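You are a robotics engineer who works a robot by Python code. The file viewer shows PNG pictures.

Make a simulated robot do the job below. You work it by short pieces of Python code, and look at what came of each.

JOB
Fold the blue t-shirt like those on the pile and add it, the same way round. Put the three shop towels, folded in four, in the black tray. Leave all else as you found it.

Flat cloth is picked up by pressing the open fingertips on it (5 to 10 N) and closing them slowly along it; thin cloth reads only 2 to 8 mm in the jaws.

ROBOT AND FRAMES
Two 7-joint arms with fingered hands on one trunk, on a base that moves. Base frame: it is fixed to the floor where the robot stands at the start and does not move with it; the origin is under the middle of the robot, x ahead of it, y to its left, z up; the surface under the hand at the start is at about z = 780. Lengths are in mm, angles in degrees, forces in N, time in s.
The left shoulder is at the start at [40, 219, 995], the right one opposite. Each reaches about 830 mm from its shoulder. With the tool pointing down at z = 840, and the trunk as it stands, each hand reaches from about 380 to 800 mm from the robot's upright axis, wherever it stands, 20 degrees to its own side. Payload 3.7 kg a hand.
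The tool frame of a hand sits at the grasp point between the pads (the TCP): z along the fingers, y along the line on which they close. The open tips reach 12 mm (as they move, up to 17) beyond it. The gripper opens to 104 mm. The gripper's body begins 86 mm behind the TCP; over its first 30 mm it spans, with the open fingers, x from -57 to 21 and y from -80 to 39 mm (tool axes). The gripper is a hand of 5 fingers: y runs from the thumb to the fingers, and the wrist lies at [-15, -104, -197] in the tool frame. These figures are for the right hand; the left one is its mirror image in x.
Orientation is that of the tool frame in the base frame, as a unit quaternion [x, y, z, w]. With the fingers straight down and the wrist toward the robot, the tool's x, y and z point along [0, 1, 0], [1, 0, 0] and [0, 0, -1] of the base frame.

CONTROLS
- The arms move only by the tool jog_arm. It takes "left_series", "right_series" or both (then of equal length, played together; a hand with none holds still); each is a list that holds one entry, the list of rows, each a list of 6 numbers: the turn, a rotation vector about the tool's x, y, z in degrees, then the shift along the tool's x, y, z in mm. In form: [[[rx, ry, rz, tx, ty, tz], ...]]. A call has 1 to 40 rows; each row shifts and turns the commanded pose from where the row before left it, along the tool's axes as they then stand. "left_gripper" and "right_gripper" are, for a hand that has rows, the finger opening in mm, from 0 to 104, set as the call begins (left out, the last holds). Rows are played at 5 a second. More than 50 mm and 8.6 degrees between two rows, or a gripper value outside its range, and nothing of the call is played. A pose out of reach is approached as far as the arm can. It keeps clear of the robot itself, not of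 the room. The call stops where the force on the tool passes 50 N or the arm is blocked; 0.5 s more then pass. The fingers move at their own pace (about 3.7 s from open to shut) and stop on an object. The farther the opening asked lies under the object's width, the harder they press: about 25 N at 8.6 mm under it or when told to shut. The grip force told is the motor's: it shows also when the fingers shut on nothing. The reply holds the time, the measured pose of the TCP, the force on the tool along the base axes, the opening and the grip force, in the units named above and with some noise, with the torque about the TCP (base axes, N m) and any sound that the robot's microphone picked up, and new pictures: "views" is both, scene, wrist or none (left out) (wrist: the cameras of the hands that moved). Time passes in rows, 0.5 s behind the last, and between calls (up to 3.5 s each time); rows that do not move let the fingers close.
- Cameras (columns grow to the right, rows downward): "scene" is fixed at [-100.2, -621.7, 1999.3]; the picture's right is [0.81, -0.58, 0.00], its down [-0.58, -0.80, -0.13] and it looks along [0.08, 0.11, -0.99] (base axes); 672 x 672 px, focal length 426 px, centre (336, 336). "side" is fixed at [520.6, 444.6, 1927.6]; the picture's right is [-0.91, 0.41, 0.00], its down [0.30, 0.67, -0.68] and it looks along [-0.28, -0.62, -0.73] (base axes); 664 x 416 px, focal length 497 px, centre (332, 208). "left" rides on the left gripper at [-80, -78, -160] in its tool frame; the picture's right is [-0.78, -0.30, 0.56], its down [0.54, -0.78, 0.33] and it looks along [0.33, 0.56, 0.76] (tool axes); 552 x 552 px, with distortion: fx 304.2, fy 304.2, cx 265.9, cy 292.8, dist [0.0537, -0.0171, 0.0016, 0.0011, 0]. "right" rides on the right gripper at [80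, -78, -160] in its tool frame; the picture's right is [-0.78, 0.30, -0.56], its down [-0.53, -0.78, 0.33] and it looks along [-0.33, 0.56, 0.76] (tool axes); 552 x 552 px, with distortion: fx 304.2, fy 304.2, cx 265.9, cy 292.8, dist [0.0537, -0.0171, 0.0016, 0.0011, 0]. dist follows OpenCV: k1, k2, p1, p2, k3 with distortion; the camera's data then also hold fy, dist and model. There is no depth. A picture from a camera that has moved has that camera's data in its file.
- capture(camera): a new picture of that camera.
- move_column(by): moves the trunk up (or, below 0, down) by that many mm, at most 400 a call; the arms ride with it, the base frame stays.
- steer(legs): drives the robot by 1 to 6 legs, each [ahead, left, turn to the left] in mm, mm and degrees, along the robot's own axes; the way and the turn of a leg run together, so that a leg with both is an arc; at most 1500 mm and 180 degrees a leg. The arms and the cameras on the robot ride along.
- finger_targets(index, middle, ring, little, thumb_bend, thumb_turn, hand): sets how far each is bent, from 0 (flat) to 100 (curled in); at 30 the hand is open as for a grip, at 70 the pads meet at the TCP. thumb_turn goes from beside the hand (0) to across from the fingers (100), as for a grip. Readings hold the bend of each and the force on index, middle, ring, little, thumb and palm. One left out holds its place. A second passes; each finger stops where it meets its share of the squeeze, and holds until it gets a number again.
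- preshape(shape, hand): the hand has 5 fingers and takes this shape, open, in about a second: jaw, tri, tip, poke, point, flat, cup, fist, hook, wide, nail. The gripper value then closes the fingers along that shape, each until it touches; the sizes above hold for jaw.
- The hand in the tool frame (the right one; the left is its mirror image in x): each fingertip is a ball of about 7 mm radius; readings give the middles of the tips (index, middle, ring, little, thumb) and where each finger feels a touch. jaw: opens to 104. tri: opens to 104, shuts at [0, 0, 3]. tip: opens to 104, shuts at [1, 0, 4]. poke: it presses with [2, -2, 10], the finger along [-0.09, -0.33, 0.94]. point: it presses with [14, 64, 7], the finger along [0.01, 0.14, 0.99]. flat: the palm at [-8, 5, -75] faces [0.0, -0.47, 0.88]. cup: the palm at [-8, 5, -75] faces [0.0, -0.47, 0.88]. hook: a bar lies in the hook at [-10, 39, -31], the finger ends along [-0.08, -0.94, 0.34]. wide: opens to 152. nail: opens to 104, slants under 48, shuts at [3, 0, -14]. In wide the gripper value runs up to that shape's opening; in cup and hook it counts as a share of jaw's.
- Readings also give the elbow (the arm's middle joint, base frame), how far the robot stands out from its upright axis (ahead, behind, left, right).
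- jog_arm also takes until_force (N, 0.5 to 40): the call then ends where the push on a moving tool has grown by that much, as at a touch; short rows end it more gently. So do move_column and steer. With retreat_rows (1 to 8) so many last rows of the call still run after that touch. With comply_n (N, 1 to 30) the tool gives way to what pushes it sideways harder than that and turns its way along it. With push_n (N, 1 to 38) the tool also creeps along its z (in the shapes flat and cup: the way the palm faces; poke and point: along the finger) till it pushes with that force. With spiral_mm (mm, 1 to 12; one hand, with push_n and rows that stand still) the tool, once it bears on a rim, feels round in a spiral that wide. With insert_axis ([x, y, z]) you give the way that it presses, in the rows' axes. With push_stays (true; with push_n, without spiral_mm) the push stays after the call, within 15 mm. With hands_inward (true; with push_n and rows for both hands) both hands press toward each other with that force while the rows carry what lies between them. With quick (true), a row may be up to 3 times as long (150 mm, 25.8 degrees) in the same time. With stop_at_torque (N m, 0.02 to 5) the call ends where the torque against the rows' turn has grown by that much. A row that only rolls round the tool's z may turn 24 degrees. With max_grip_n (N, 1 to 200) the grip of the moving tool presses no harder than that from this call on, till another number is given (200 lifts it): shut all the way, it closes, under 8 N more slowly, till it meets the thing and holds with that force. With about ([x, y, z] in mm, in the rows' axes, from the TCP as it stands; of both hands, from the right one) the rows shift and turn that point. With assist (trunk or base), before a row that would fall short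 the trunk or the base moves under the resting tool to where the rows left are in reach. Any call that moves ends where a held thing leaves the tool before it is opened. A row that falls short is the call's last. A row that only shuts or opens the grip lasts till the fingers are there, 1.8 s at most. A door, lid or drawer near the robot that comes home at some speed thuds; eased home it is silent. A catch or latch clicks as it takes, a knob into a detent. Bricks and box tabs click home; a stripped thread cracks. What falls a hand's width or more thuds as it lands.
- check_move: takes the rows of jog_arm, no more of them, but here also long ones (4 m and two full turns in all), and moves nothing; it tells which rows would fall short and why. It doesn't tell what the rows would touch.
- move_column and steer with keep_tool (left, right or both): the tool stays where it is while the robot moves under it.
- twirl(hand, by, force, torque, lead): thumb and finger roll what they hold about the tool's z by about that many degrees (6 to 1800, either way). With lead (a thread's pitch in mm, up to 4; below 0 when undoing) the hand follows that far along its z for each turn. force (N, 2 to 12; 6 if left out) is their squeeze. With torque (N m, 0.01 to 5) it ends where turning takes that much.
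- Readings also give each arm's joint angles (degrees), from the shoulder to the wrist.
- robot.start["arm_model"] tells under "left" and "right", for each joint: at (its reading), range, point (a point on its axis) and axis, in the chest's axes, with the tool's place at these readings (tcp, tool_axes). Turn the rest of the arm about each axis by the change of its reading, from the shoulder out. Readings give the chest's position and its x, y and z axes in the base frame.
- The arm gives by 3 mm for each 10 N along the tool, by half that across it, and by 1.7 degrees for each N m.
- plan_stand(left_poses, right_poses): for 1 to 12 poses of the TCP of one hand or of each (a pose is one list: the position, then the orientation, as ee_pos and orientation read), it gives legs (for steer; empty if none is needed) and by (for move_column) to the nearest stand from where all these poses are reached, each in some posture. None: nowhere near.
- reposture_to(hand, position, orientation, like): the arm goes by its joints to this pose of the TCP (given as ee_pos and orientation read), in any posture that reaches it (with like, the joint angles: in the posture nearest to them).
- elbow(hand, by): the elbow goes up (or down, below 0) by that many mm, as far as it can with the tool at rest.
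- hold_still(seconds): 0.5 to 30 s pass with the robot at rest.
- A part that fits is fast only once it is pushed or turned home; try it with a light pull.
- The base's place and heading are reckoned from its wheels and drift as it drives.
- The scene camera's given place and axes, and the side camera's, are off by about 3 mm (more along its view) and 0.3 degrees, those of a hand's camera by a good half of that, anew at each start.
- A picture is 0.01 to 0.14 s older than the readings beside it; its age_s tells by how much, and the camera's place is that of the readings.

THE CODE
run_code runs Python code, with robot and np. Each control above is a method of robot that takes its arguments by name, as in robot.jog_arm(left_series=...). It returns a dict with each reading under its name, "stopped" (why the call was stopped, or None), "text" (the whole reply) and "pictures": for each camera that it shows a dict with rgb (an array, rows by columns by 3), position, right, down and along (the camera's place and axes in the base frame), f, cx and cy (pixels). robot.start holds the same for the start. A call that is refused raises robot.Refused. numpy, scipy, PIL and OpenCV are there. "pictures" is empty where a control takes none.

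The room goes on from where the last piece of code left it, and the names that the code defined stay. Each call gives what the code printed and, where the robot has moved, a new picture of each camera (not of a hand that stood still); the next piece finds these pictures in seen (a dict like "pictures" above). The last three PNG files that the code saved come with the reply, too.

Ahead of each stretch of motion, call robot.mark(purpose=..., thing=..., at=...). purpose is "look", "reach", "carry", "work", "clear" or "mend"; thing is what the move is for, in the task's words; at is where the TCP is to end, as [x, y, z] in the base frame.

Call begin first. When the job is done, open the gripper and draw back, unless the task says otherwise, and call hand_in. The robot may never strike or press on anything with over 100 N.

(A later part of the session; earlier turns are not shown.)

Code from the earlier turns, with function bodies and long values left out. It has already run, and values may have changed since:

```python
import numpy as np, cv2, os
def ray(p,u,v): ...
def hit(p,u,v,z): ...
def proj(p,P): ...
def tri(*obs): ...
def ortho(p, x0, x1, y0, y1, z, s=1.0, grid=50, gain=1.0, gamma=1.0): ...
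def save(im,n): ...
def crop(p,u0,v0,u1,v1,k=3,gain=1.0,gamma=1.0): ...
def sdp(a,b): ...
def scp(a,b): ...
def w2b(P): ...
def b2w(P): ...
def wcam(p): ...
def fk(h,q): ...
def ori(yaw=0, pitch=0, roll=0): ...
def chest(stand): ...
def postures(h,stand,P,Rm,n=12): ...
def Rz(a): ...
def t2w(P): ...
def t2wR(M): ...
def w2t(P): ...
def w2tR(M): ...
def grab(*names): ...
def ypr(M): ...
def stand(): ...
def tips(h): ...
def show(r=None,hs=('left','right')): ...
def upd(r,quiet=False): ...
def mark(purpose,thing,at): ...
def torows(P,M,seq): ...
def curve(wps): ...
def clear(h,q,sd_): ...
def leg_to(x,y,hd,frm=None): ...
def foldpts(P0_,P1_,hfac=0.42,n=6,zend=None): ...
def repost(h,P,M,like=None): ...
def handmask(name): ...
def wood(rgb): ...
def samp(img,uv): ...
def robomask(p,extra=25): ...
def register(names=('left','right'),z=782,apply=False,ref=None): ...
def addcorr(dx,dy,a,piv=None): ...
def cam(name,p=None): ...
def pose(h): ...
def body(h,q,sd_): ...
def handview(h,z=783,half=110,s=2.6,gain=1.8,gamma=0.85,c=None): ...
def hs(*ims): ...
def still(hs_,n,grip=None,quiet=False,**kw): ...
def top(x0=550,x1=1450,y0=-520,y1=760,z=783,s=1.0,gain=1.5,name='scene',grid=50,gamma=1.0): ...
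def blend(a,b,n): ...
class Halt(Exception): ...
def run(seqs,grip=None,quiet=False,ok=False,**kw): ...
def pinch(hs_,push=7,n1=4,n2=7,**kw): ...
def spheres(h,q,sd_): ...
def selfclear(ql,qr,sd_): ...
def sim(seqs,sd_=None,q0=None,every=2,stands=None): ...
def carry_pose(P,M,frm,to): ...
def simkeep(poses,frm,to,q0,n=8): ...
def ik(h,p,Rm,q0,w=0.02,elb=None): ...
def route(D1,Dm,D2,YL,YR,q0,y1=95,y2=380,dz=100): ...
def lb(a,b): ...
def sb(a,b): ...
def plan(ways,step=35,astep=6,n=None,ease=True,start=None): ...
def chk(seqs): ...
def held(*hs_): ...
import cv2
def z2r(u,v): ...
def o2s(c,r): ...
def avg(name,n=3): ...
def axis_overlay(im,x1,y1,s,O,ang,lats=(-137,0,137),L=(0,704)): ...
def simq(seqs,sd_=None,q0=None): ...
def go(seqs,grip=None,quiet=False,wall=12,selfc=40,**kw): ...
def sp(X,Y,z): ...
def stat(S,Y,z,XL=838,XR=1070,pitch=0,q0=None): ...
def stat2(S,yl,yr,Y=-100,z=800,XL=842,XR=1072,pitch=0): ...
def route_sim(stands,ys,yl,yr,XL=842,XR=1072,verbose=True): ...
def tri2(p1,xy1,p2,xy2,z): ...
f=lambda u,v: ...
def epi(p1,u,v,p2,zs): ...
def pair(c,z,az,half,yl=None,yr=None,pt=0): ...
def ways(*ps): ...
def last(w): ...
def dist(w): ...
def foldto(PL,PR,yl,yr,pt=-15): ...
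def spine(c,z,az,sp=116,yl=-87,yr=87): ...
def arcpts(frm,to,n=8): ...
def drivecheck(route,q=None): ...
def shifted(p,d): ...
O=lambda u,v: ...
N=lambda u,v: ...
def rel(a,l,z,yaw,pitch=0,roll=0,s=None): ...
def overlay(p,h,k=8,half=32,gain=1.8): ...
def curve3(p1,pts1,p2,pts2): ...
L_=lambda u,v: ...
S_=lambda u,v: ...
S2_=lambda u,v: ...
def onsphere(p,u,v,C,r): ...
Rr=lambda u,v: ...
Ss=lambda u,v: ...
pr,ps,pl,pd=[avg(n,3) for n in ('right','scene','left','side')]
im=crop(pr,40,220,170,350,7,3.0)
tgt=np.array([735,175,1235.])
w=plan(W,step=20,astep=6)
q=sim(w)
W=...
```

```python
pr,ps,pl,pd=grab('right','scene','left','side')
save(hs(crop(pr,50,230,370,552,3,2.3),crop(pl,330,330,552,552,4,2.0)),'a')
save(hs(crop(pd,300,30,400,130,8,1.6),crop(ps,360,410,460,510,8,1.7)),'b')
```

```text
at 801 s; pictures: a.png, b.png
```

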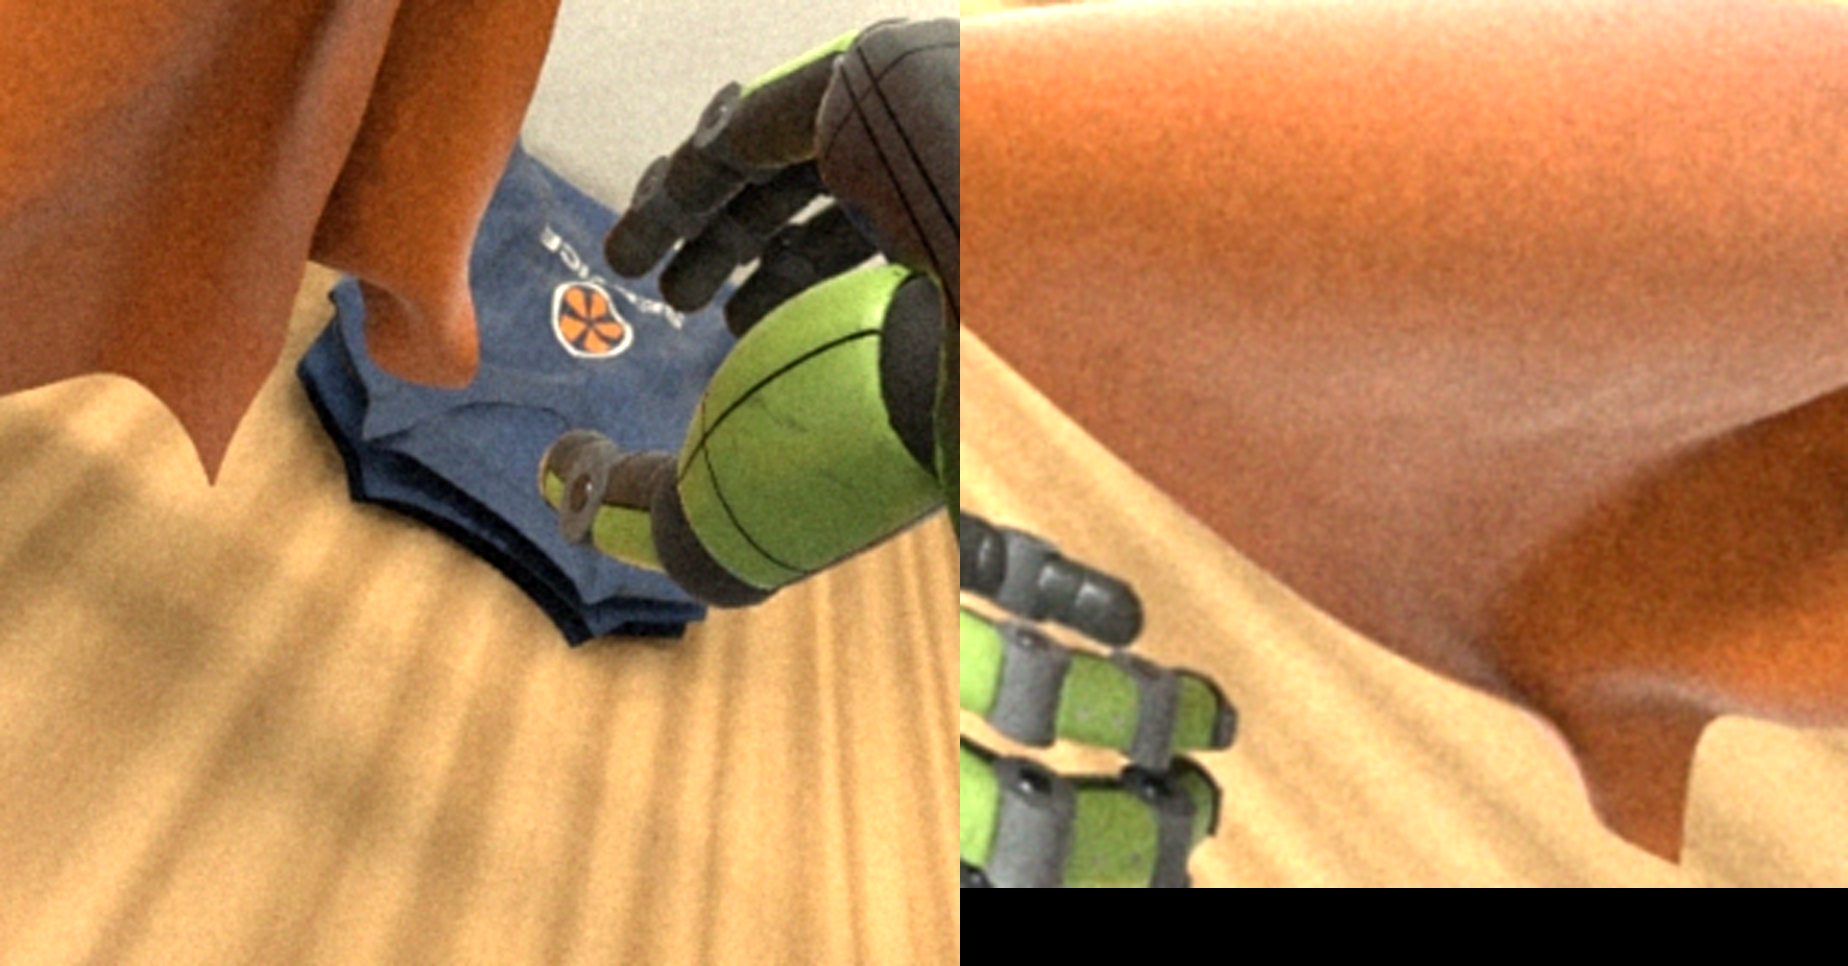

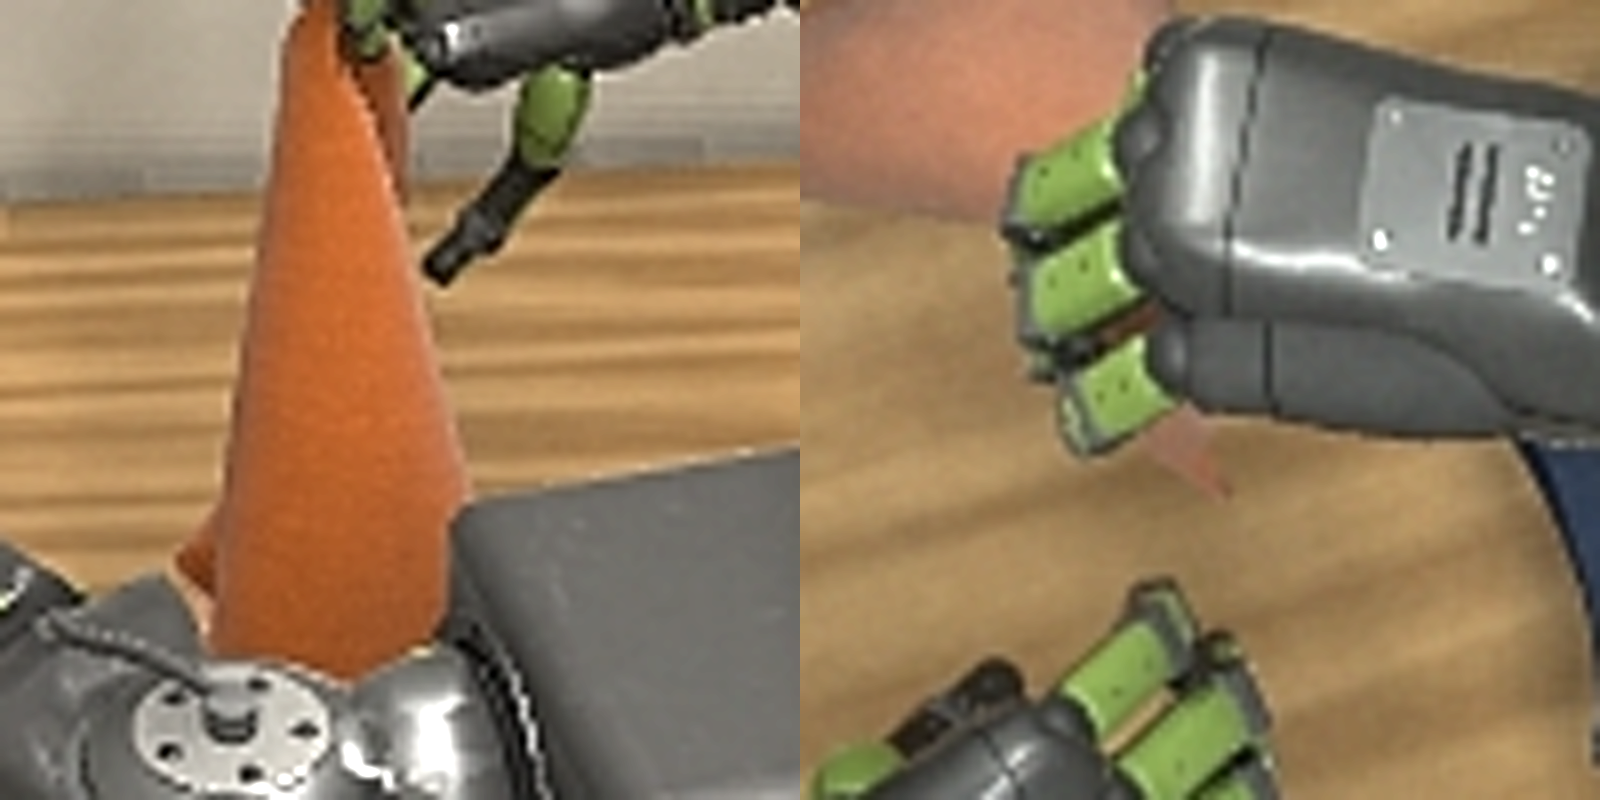

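```python
Bp=pose('left')[0]
Ls=lambda u,v:(pl,330+(u-960)/4-.5,330+v/4-.5);Rr=lambda u,v:(pr,50+u/3-.5,230+v/3-.5);Ss=lambda u,v:(ps,360+(u-800)/8-.5,410+v/8-.5)
print('tip',tri(Ls(1680,865),Ss(1228,497)),tri(Ls(1680,865),Rr(473,383)),tri(Ss(1228,497),Rr(473,383)),tri(Ss(1228,497),Rr(470,290)))
im=crop(pr,140,260,240,380,8,2.8)
for (p,u,v),col in ((Ls(1680,865),(0,255,255)),(Ls(1600,825),(255,255,0)),(Ls(1555,725),(0,255,0)),(Ls(1710,718),(255,0,255)),(Ss(1228,497),(255,255,255))):
    for z,q in zip(range(950,1041,10),epi(p,u,v,pr,range(950,1041,10))):
        c=(int((q[0]-140+.5)*8),int((q[1]-260+.5)*8));cv2.circle(im,c,3,col,-1);cv2.putText(im,str(z),(c[0]+4,c[1]),0,.4,col,1)
save(im,'a')
for nm,o in (('tip',Ls(1680,865)),('e1',Ls(1600,825)),('e2',Ls(1555,725)),('notch',Ls(1710,718))): print(nm,[hit(*o,z).round(0).tolist() for z in (970,990,1010)])
```

```text
tip (array([851.3, 210.8, 983.3]), [0.9, 0.9]) (array([849.5, 213.8, 990.4]), [0.5, 0.5]) (array([848.5, 209.1, 994.6]), [0.5, 0.5]) (array([ 834.9,  205.2, 1025.8]), [5.8, 5.8])
tip [[858.0, 206.0, 970.0], [849.0, 214.0, 990.0], [840.0, 221.0, 1010.0]]
e1 [[864.0, 191.0, 970.0], [854.0, 199.0, 990.0], [844.0, 208.0, 1010.0]]
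e2 [[851.0, 177.0, 970.0], [842.0, 186.0, 990.0], [833.0, 196.0, 1010.0]]
notch [[827.0, 203.0, 970.0], [819.0, 211.0, 990.0], [811.0, 219.0, 1010.0]]
at 801 s; pictures: a.png
```

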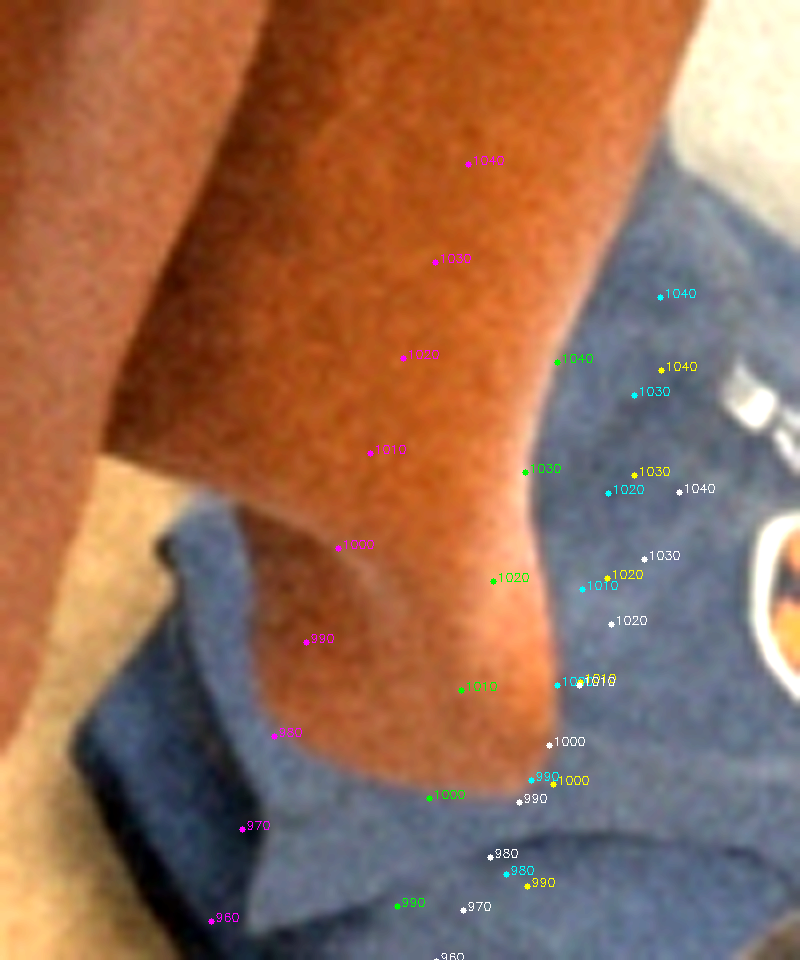

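```python
M=ori(96,18,0);G=np.array([833,208,1001.])-M[:,2]*3
mark('reach','orange shop towel',G)
go(plan({'right':[(G+[14,-12,40],M),(G,M)]},step=14))
pr,pl=grab('right','left')
save(hs(crop(pr,150,240,370,460,4,2.3),crop(pl,380,380,552,552,5,2.0)),'a')
```

```text
sim right 10 rows (194, 'elb-Rwall', 0) ikerr 0.0 q [71, 14, -63, 67, 101, -60, -47] elb [ 687. -177. 1109.]
   self (119, 'Llf-Rcam', 4)
t 803.4 stand [ 304.6   36.2   10.5 1201.9] out [620.0, 310.0, 440.0, 360.0] 
left [ 735.2  175.8 1234.7] ypr [-123.9   14.    24.8] F [-0.2  0.8  0.7] w 0.0 g 25.2 ff [0.0, 0.1, 0.1, 0.0, 0.0, 0.0] elb [ 560.  444. 1225.] q [92, 28, -54, 75, 133, -97, -82]
right [ 833.7  206.7 1003.1] ypr [96.  18.  -0.2] F [-0.5 -0.2 -0.8] w 36.3 g 0.0 ff [0.1, 0.0, 0.0, 0.0, 0.0, 0.0] elb [ 686. -180. 1109.] q [71, 15, -63, 68, 101, -60, -46]
at 803 s; pictures: scene, right, side, a.png
```

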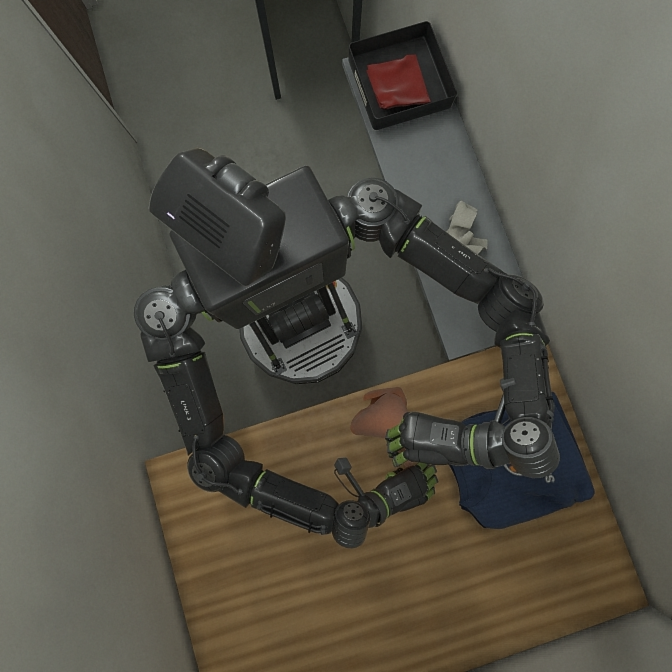

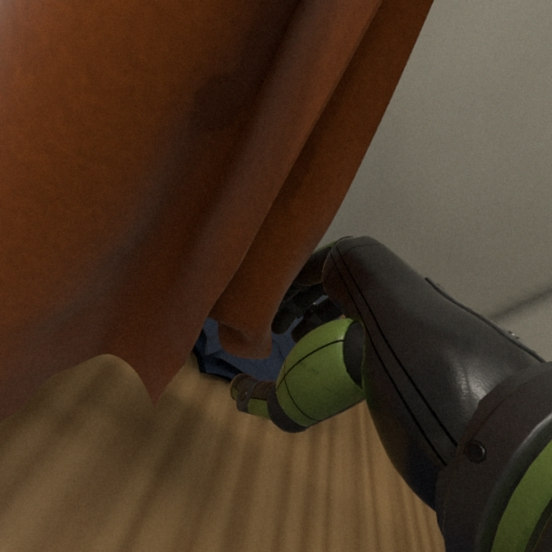

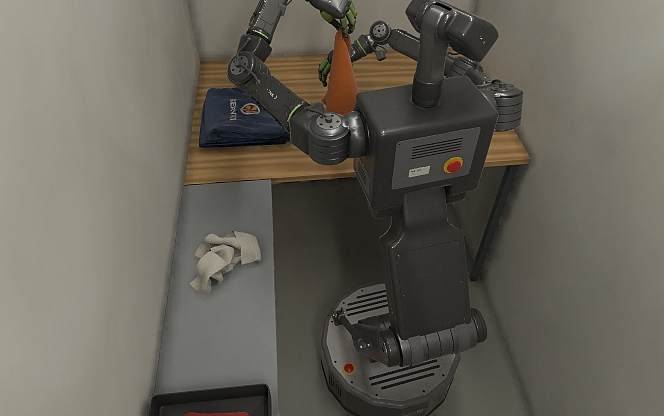

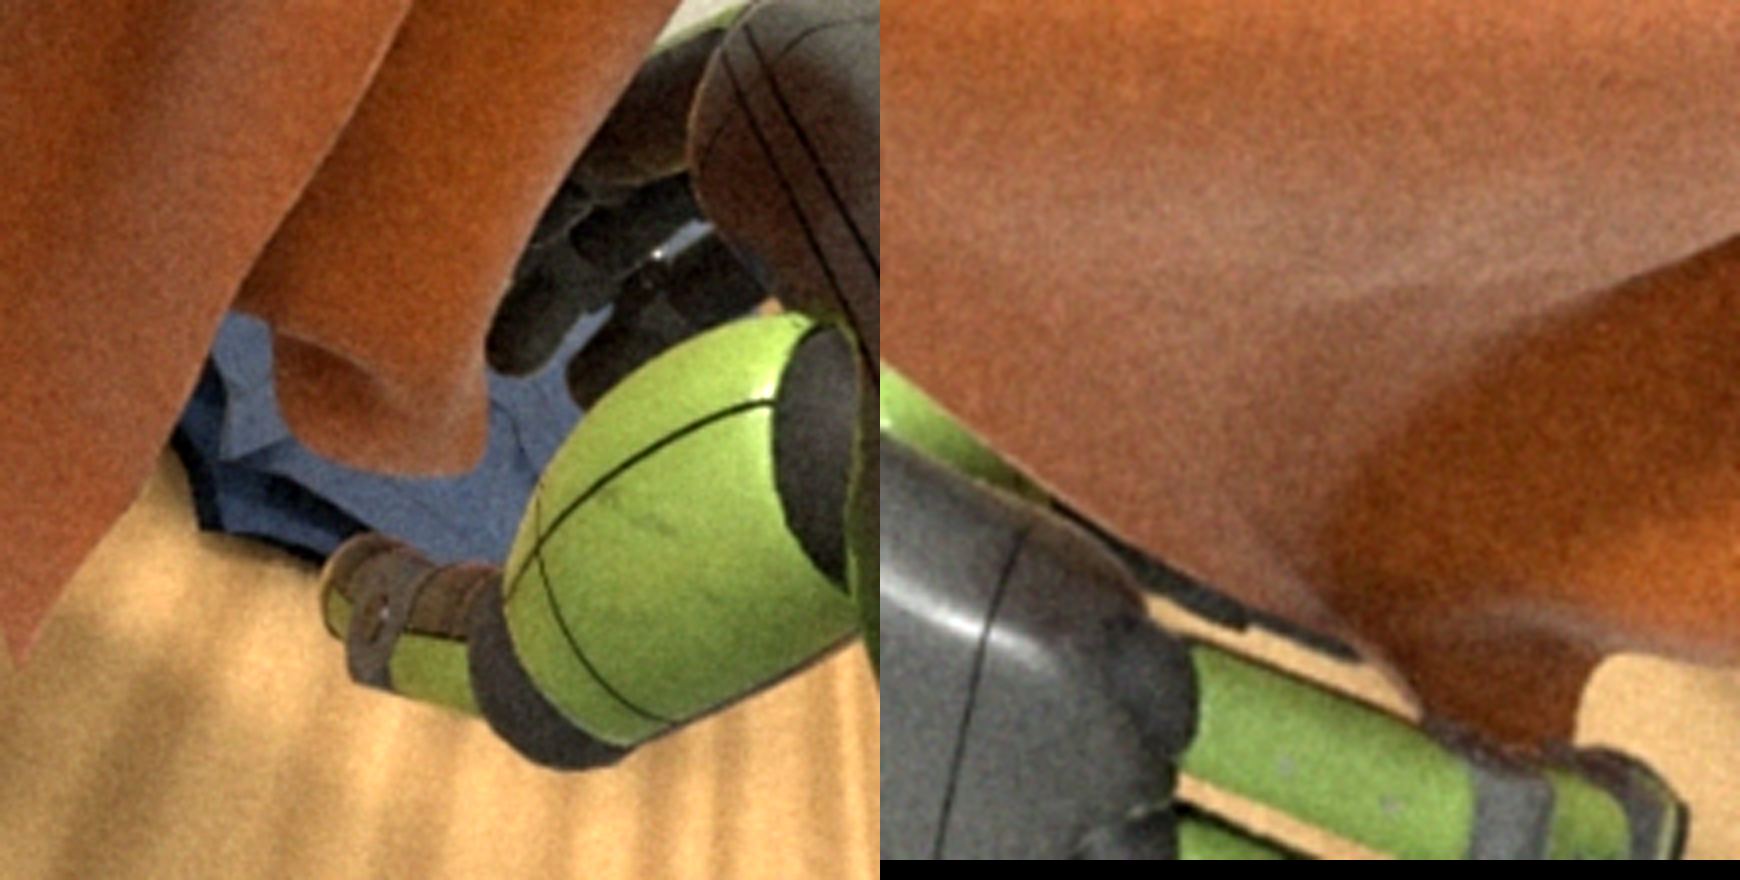

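```python
still(['right'],7,{'right':0})
assert held('left','right')
m1={'left':(np.array([770,195,1215.]),ori(-95,16,18)),'right':(np.array([890,135,1020.]),ori(72,18,3))}
m2={'left':(np.array([860,208,1175.]),ori(-50,20,7)),'right':(np.array([945,30,1065.]),ori(38,20,3))}
w=plan(ways(m1,m2,pair((975,85),1115,0,118,-12,10,20)),step=20,astep=6)
print(dist(w))
mark('work','orange shop towel',[975,85,1115])
go(w,selfc=25)
pr,ps,pl,pd=grab('right','scene','left','side')
save(hs(crop(ps,290,440,470,620,4.5,1.6),crop(pd,300,0,430,120,6.7,1.6)),'a')
```

```text
t 806.7 stand [ 304.6   36.2   10.5 1201.9] out [620.0, 310.0, 440.0, 360.0] 
left [ 735.2  175.8 1234.6] ypr [-123.9   14.    24.8] F [-0.1  0.6  0.5] w 0.0 g 25.5 ff [0.1, 0.1, 0.1, 0.1, 0.0, 0.0] elb [ 560.  444. 1225.] q [92, 28, -54, 75, 133, -97, -82]
right [ 833.7  206.8 1003.2] ypr [96.  18.  -0.2] F [-0.6 -0.2 -0.6] w 0.0 g 25.2 ff [0.0, 0.0, 0.0, 0.1, 0.0, 0.0] elb [ 686. -180. 1109.] q [71, 15, -63, 68, 101, -60, -46]
[251. 248. 245. 242. 240. 237. 235. 233. 231. 229. 228. 228. 227. 226.
 226. 225. 225. 225. 226. 228. 231. 234. 236.]
sim left 23 rows (162, 'elb-Lwall', 10) ikerr 0.0 q [95, 22, -86, 72, 61, -47, 38] elb [ 579.  416. 1229.]
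sim right 23 rows (87, 'elb-Rwall', 16) ikerr 0.0 q [79, 39, -62, 94, 39, -73, 50] elb [ 667. -307. 1162.]
   self (76, 'Lcam-Rcam', 22)
t 812.0 stand [ 304.6   36.2   10.5 1203.3] out [730.0, 310.0, 400.0, 490.0] 
left [ 975.7  201.1 1116.4] ypr [-12.2  20.3   0.2] F [ 0.8 -2.4  0.8] w 0.0 g 24.9 ff [0.0, 0.0, 0.0, 0.0, 0.0, 0.0] elb [ 577.  418. 1225.] q [94, 23, -84, 73, 60, -48, 38]
right [ 975.8  -33.8 1116.2] ypr [10.  19.9 -0.2] F [-0.9  2.9 -0.9] w 0.0 g 24.8 ff [0.1, 0.0, 0.0, 0.0, 0.0, 0.0] elb [ 667. -313. 1175.] q [82, 40, -66, 94, 40, -72, 52]
at 813 s; pictures: scene, right, left, side, a.png
```

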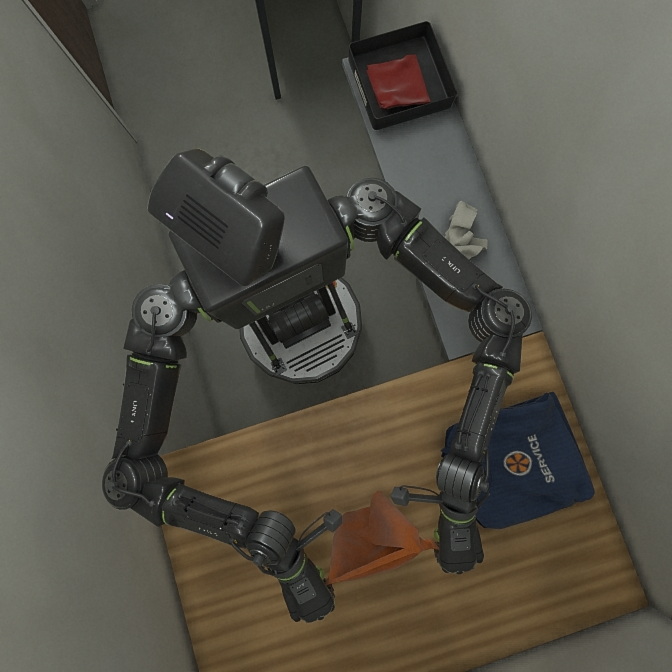

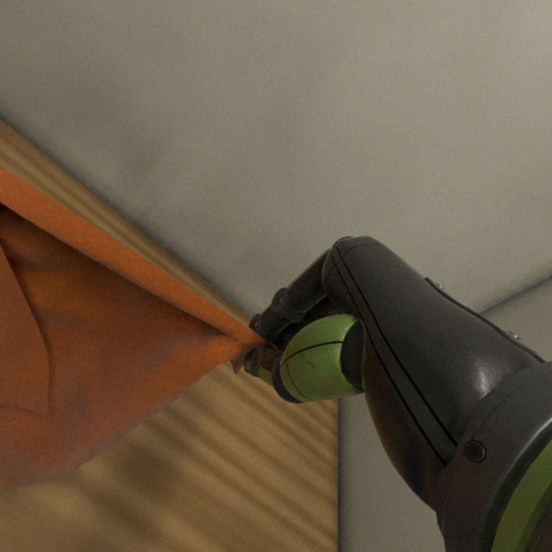

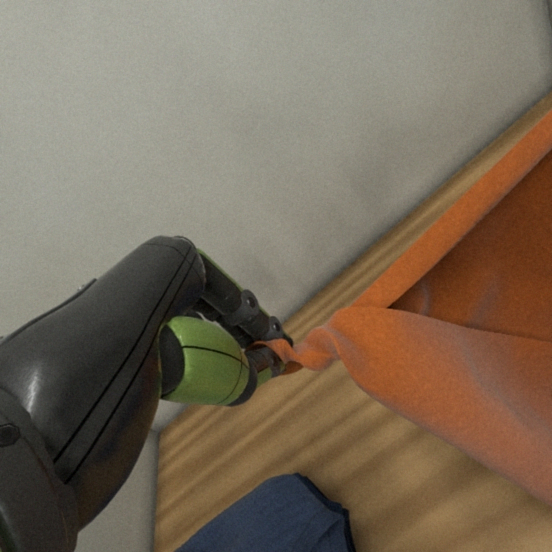

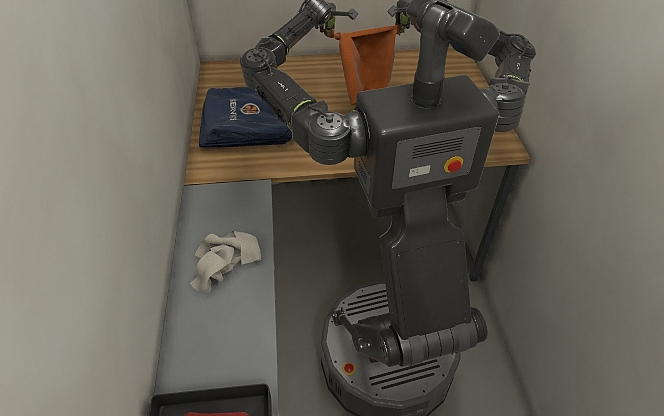

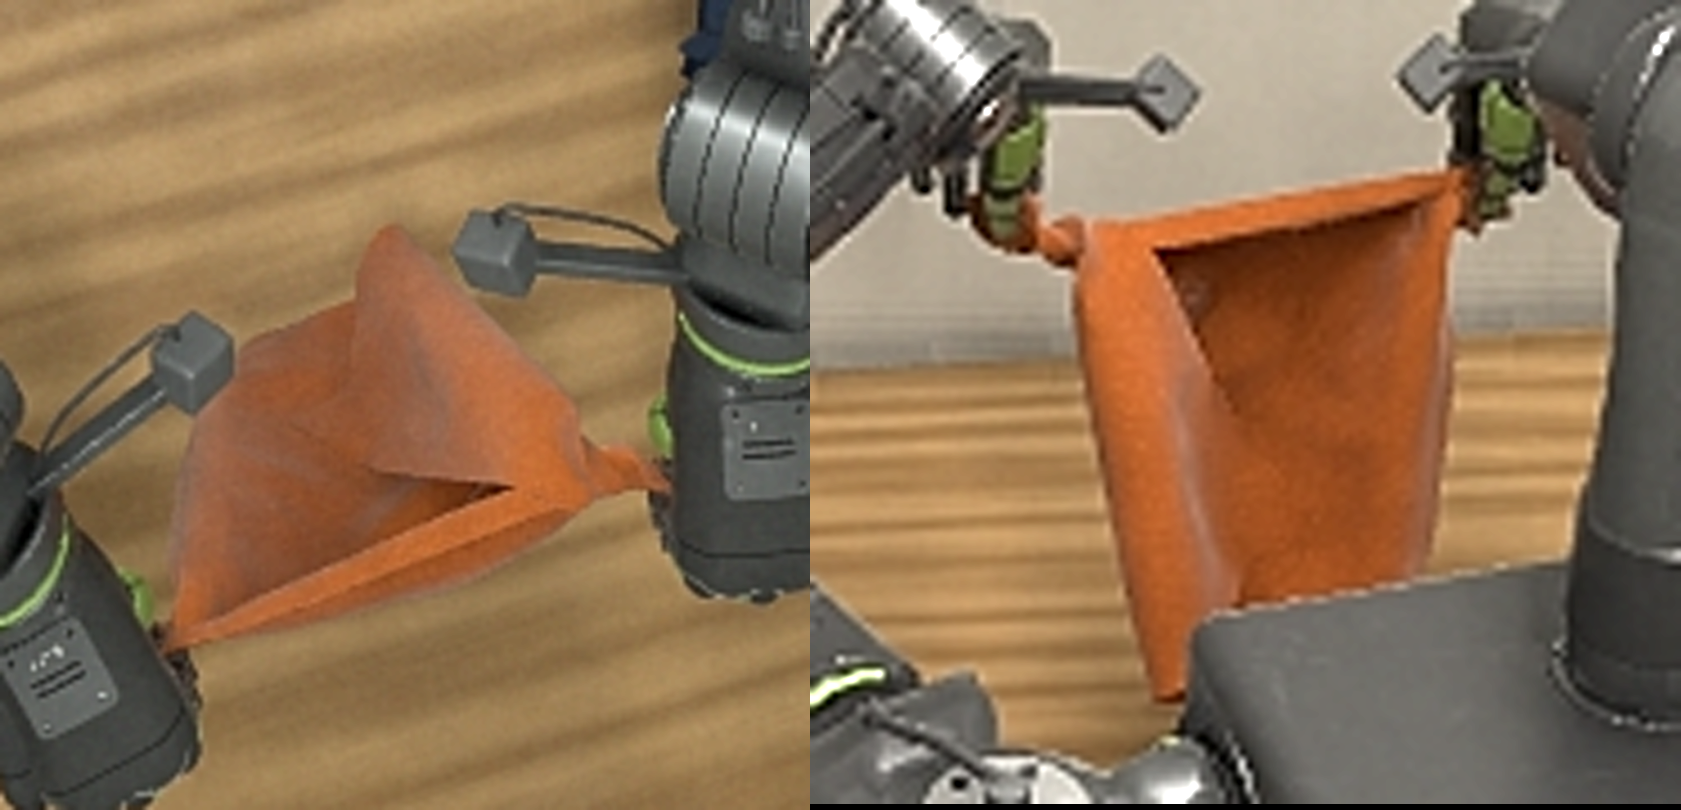

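```python
Yc=85
w=plan(ways(pair((975,Yc),1072,0,115,-12,10,18),pair((915,Yc),1030,0,114,-12,10,14),pair((810,Yc),930,0,114,-12,12,6),pair((712,Yc),838,0,114,-12,14,0)),step=22)
mark('mend','orange shop towel',[712,Yc,838])
go(w,selfc=25)
pr,ps,pl,pd=grab('right','scene','left','side')
save(ortho(ps,630,1080,-150,330,786,2,50,1.5),'a')
```

```text
sim left 22 rows (112, 'palm-table', 21) ikerr 0.0 q [67, 41, -97, 117, 29, -61, 70] elb [ 496.  493. 1102.]
sim right 22 rows (56, 'elb-Rwall', 16) ikerr 0.0 q [49, 48, -82, 128, 18, -79, 79] elb [ 593. -359. 1058.]
   self (55, 'Lcam-Rcam', 20)
t 818.9 stand [ 304.6   36.2   10.5 1202.1] out [480.0, 320.0, 480.0, 510.0] 
left [710.5 200.6 838.9] ypr [-11.8  -0.1  -0. ] F [ 0.4 -0.6  0.2] w 0.0 g 25.3 ff [0.1, 0.0, 0.0, 0.0, 0.0, 0.0] elb [ 494.  493. 1104.] q [67, 42, -97, 118, 29, -62, 70]
right [711.8 -28.4 837.1] ypr [13.8  0.5  0.1] F [-0.6  0.1 -0.5] w 0.0 g 25.7 ff [0.2, 0.0, 0.0, 0.0, 0.0, 0.0] elb [ 593. -359. 1055.] q [49, 48, -82, 128, 17, -80, 80]
at 819 s; pictures: scene, right, left, side, a.png
```

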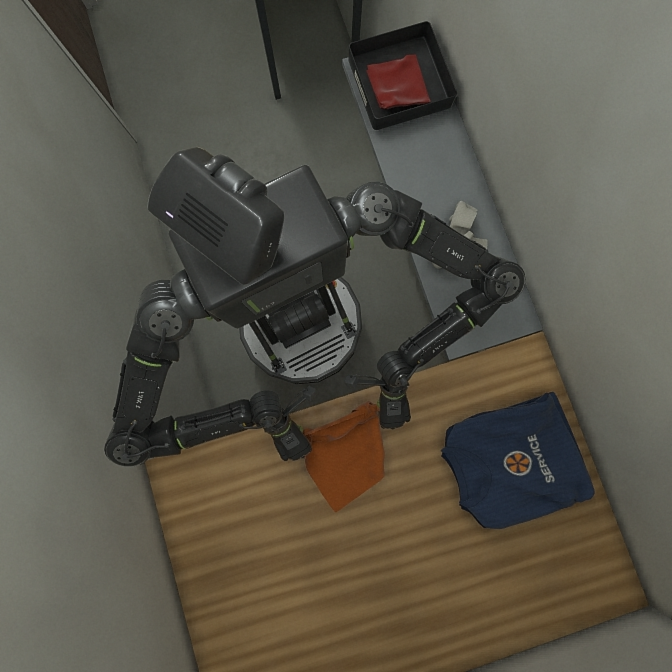

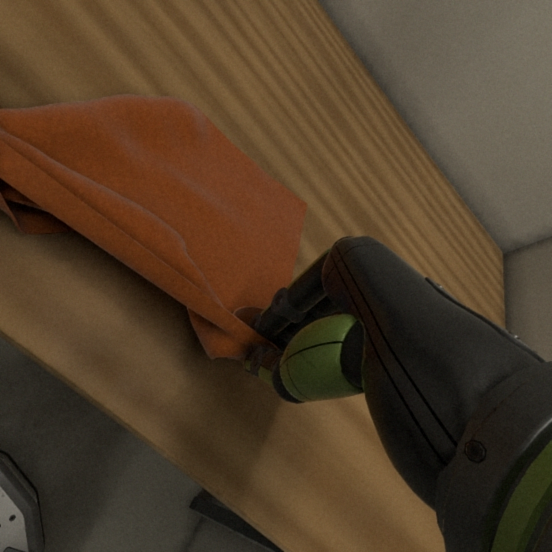

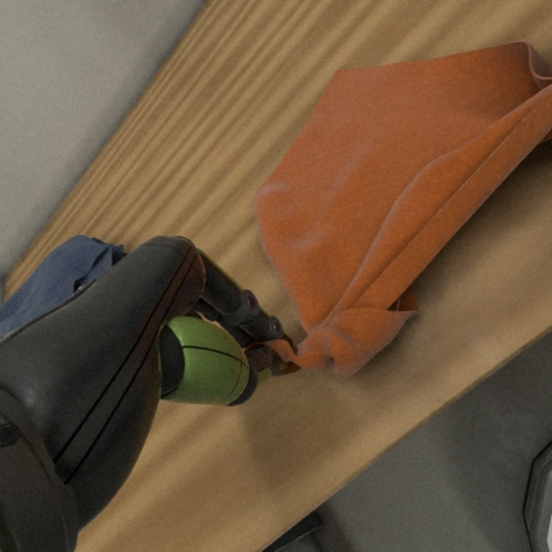

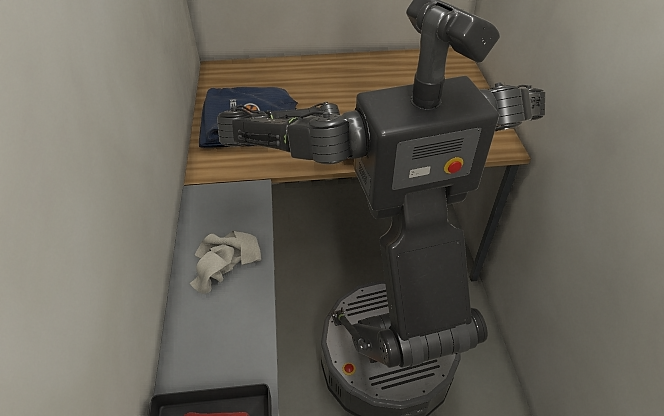

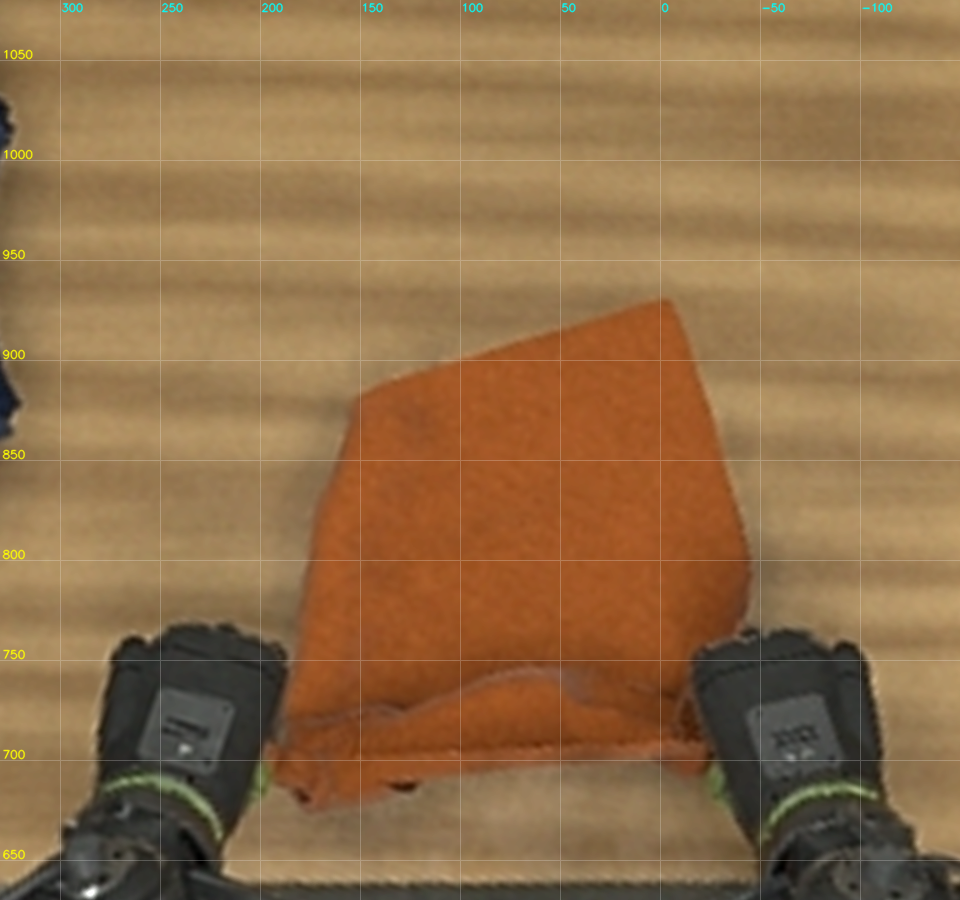

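```python
still(['left'],5,{'left':36},quiet=True)
go(plan({'left':[((708,205,880),ori(-12))]},step=16),selfc=25)
pl=avg('left',4);pr=avg('right',4);ps=avg('scene',4)
save(hs(crop(pl,220,230,460,450,4,2.0),ortho(ps,630,830,90,270,790,4.4,20,1.7)),'a')
save(crop(pr,0,60,320,420,2.6,2.0),'b')
```

```text
sim left 4 rows (119, 'palm-table', 0) ikerr 0.0 q [72, 43, -95, 122, 35, -65, 68] elb [ 493.  503. 1124.]
   self (55, 'Lcam-Rcam', 0)
t 822.0 stand [ 304.6   36.2   10.5 1202. ] out [500.0, 320.0, 490.0, 510.0] 
left [707.3 204.3 879.4] ypr [-12.    0.1   0. ] F [0.6 0.1 0. ] w 35.1 g 0.0 ff [0.1, 0.0, 0.1, 0.1, 0.1, 0.1] elb [ 492.  503. 1127.] q [72, 44, -96, 122, 34, -64, 69]
right [712.  -28.5 837.3] ypr [13.8  0.3  0.1] F [-0.5 -0.2 -0.5] w 0.0 g 24.9 ff [0.0, 0.0, 0.0, 0.1, 0.1, 0.0] elb [ 593. -359. 1055.] q [49, 48, -82, 128, 18, -80, 80]
at 822 s; pictures: scene, left, side, a.png, b.png
```

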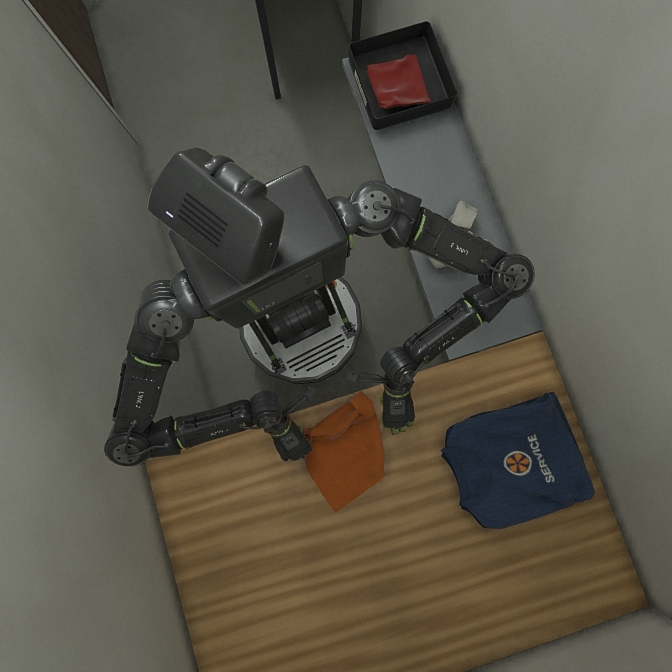

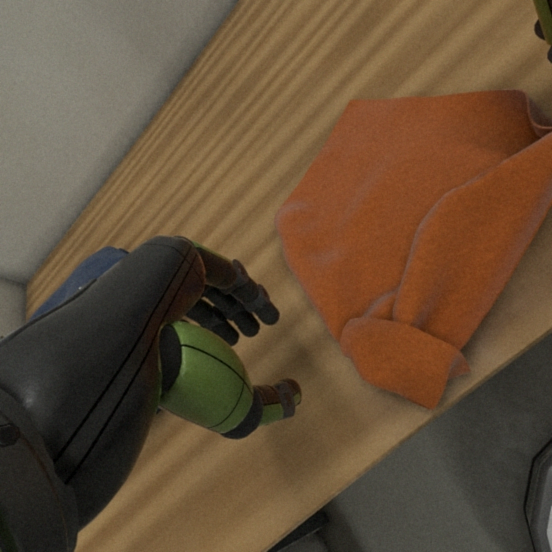

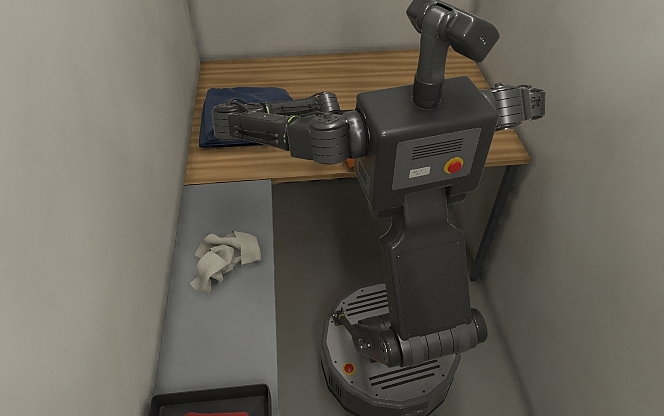

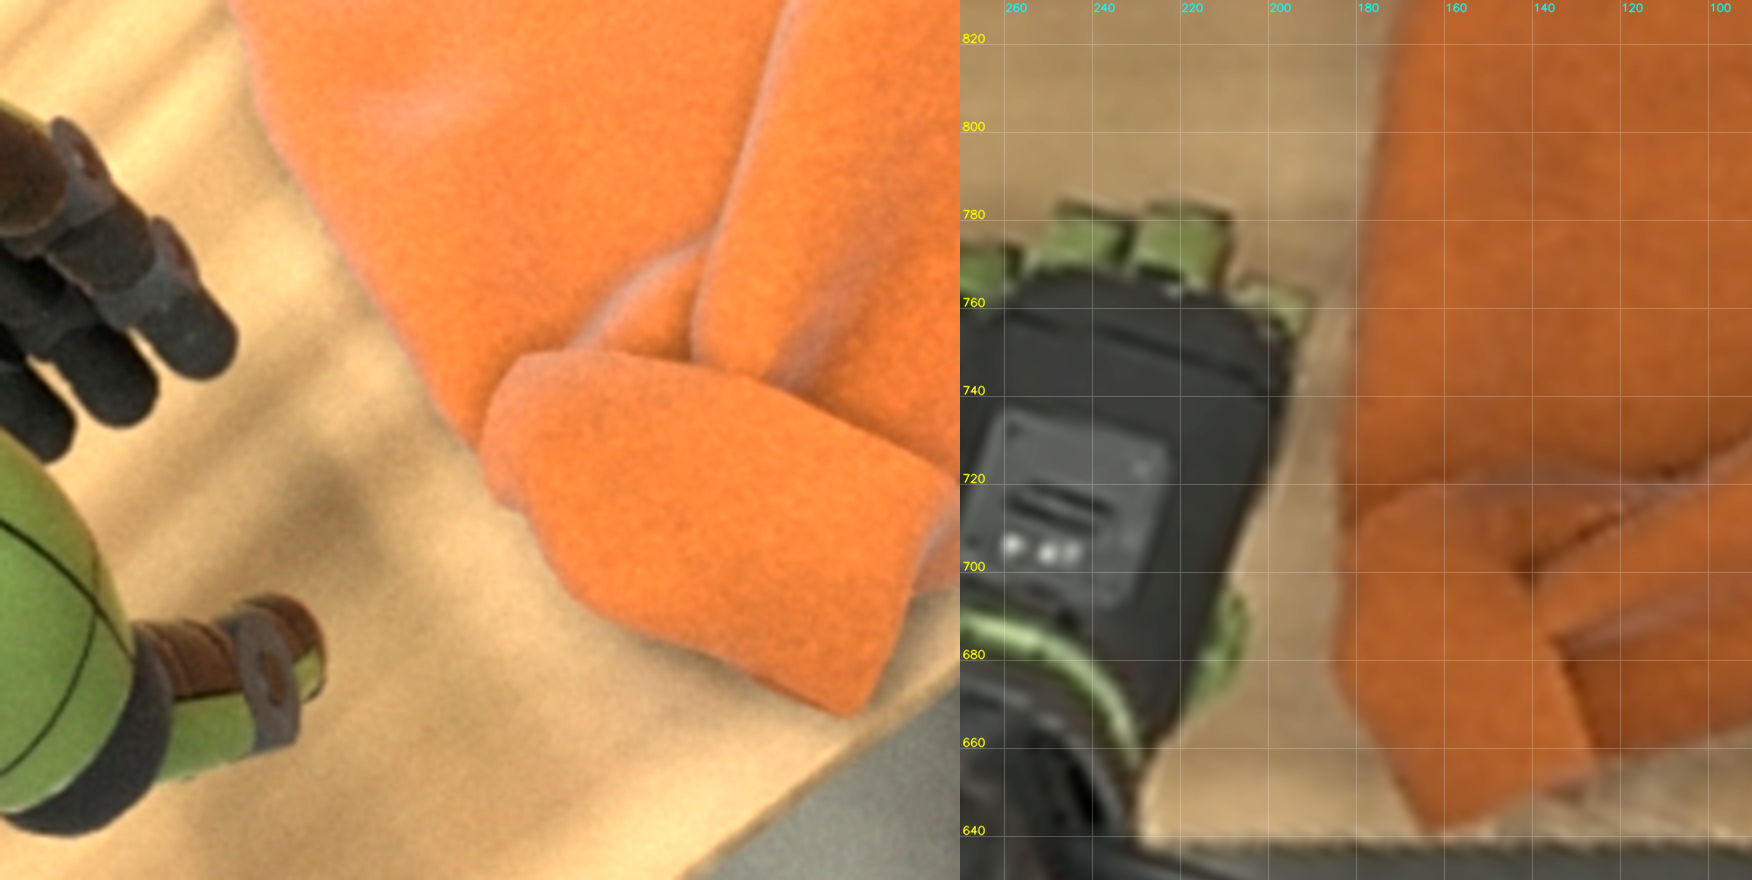

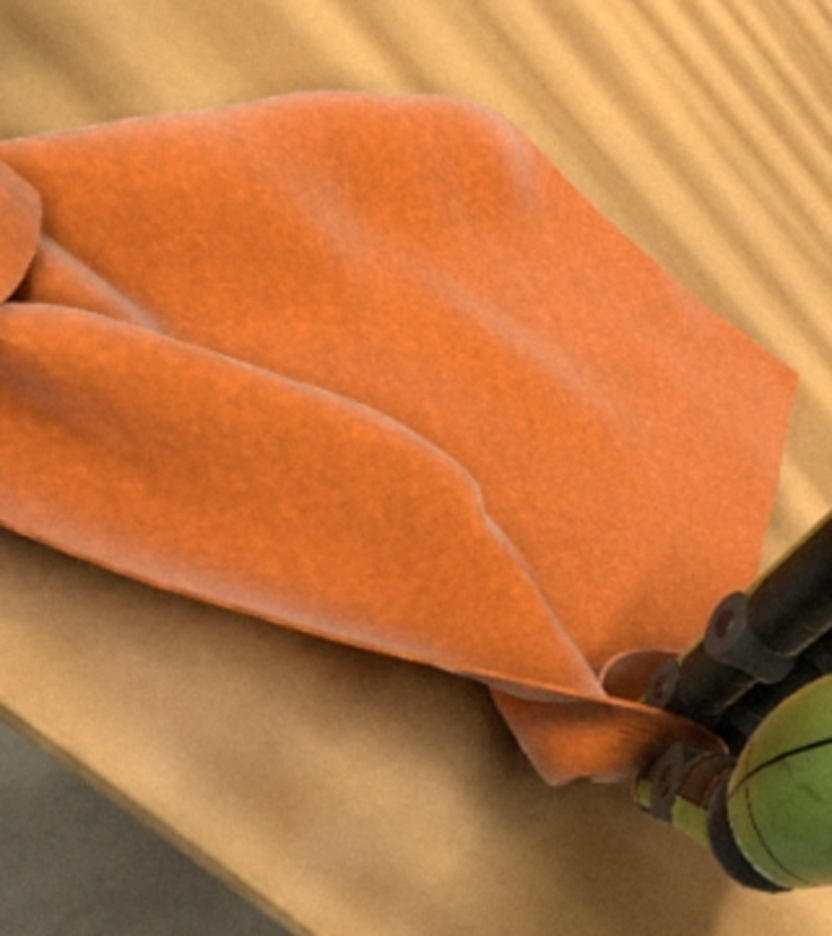

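```python
import inspect
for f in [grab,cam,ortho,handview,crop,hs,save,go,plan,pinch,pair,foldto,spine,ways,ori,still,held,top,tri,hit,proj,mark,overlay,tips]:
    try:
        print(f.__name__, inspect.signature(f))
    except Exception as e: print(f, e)
ps=grab('scene','side','left','right')
print(type(ps), ps.keys() if isinstance(ps,dict) else None)
show()
```

```text
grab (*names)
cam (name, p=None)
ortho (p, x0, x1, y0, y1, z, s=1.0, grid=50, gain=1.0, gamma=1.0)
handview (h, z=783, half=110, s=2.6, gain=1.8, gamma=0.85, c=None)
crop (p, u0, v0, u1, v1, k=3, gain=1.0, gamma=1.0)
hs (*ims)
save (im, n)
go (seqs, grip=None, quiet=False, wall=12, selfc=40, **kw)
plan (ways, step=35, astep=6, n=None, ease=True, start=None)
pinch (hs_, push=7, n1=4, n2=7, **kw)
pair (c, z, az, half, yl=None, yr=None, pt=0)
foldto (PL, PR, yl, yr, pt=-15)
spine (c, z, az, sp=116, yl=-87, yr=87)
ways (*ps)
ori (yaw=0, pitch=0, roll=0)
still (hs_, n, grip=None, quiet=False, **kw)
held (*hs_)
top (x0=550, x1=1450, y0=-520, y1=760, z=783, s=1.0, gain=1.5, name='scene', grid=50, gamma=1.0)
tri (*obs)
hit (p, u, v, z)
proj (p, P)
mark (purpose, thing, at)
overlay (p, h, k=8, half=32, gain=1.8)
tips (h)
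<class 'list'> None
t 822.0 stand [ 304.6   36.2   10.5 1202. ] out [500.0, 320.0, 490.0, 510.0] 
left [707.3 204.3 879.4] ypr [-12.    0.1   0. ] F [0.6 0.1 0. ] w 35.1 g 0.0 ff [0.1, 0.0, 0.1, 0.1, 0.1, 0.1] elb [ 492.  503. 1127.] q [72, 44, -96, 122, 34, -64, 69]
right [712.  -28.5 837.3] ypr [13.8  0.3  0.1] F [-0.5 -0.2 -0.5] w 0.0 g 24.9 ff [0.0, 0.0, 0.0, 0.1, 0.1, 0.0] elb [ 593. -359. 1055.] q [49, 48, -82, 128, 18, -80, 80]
at 822 s; pictures: none, as the robot has not moved
```

```python
pl,pr,psn,psd=cam('left'),cam('right'),cam('scene'),cam('side')
a=ortho(pl,600,980,-100,280,785,s=2.0,gain=1.6)
b=ortho(psn,600,980,-100,280,785,s=2.0,gain=1.5)
save(hs(a,b),'a')
save(hs(crop(pl,0,0,552,552,k=2,gain=1.5),crop(pr,0,0,552,552,k=2,gain=1.5)),'b')
save(ortho(psd,600,980,-100,280,785,s=2.0,gain=1.5),'c')
```

```text
at 822 s; pictures: a.png, c.png
```

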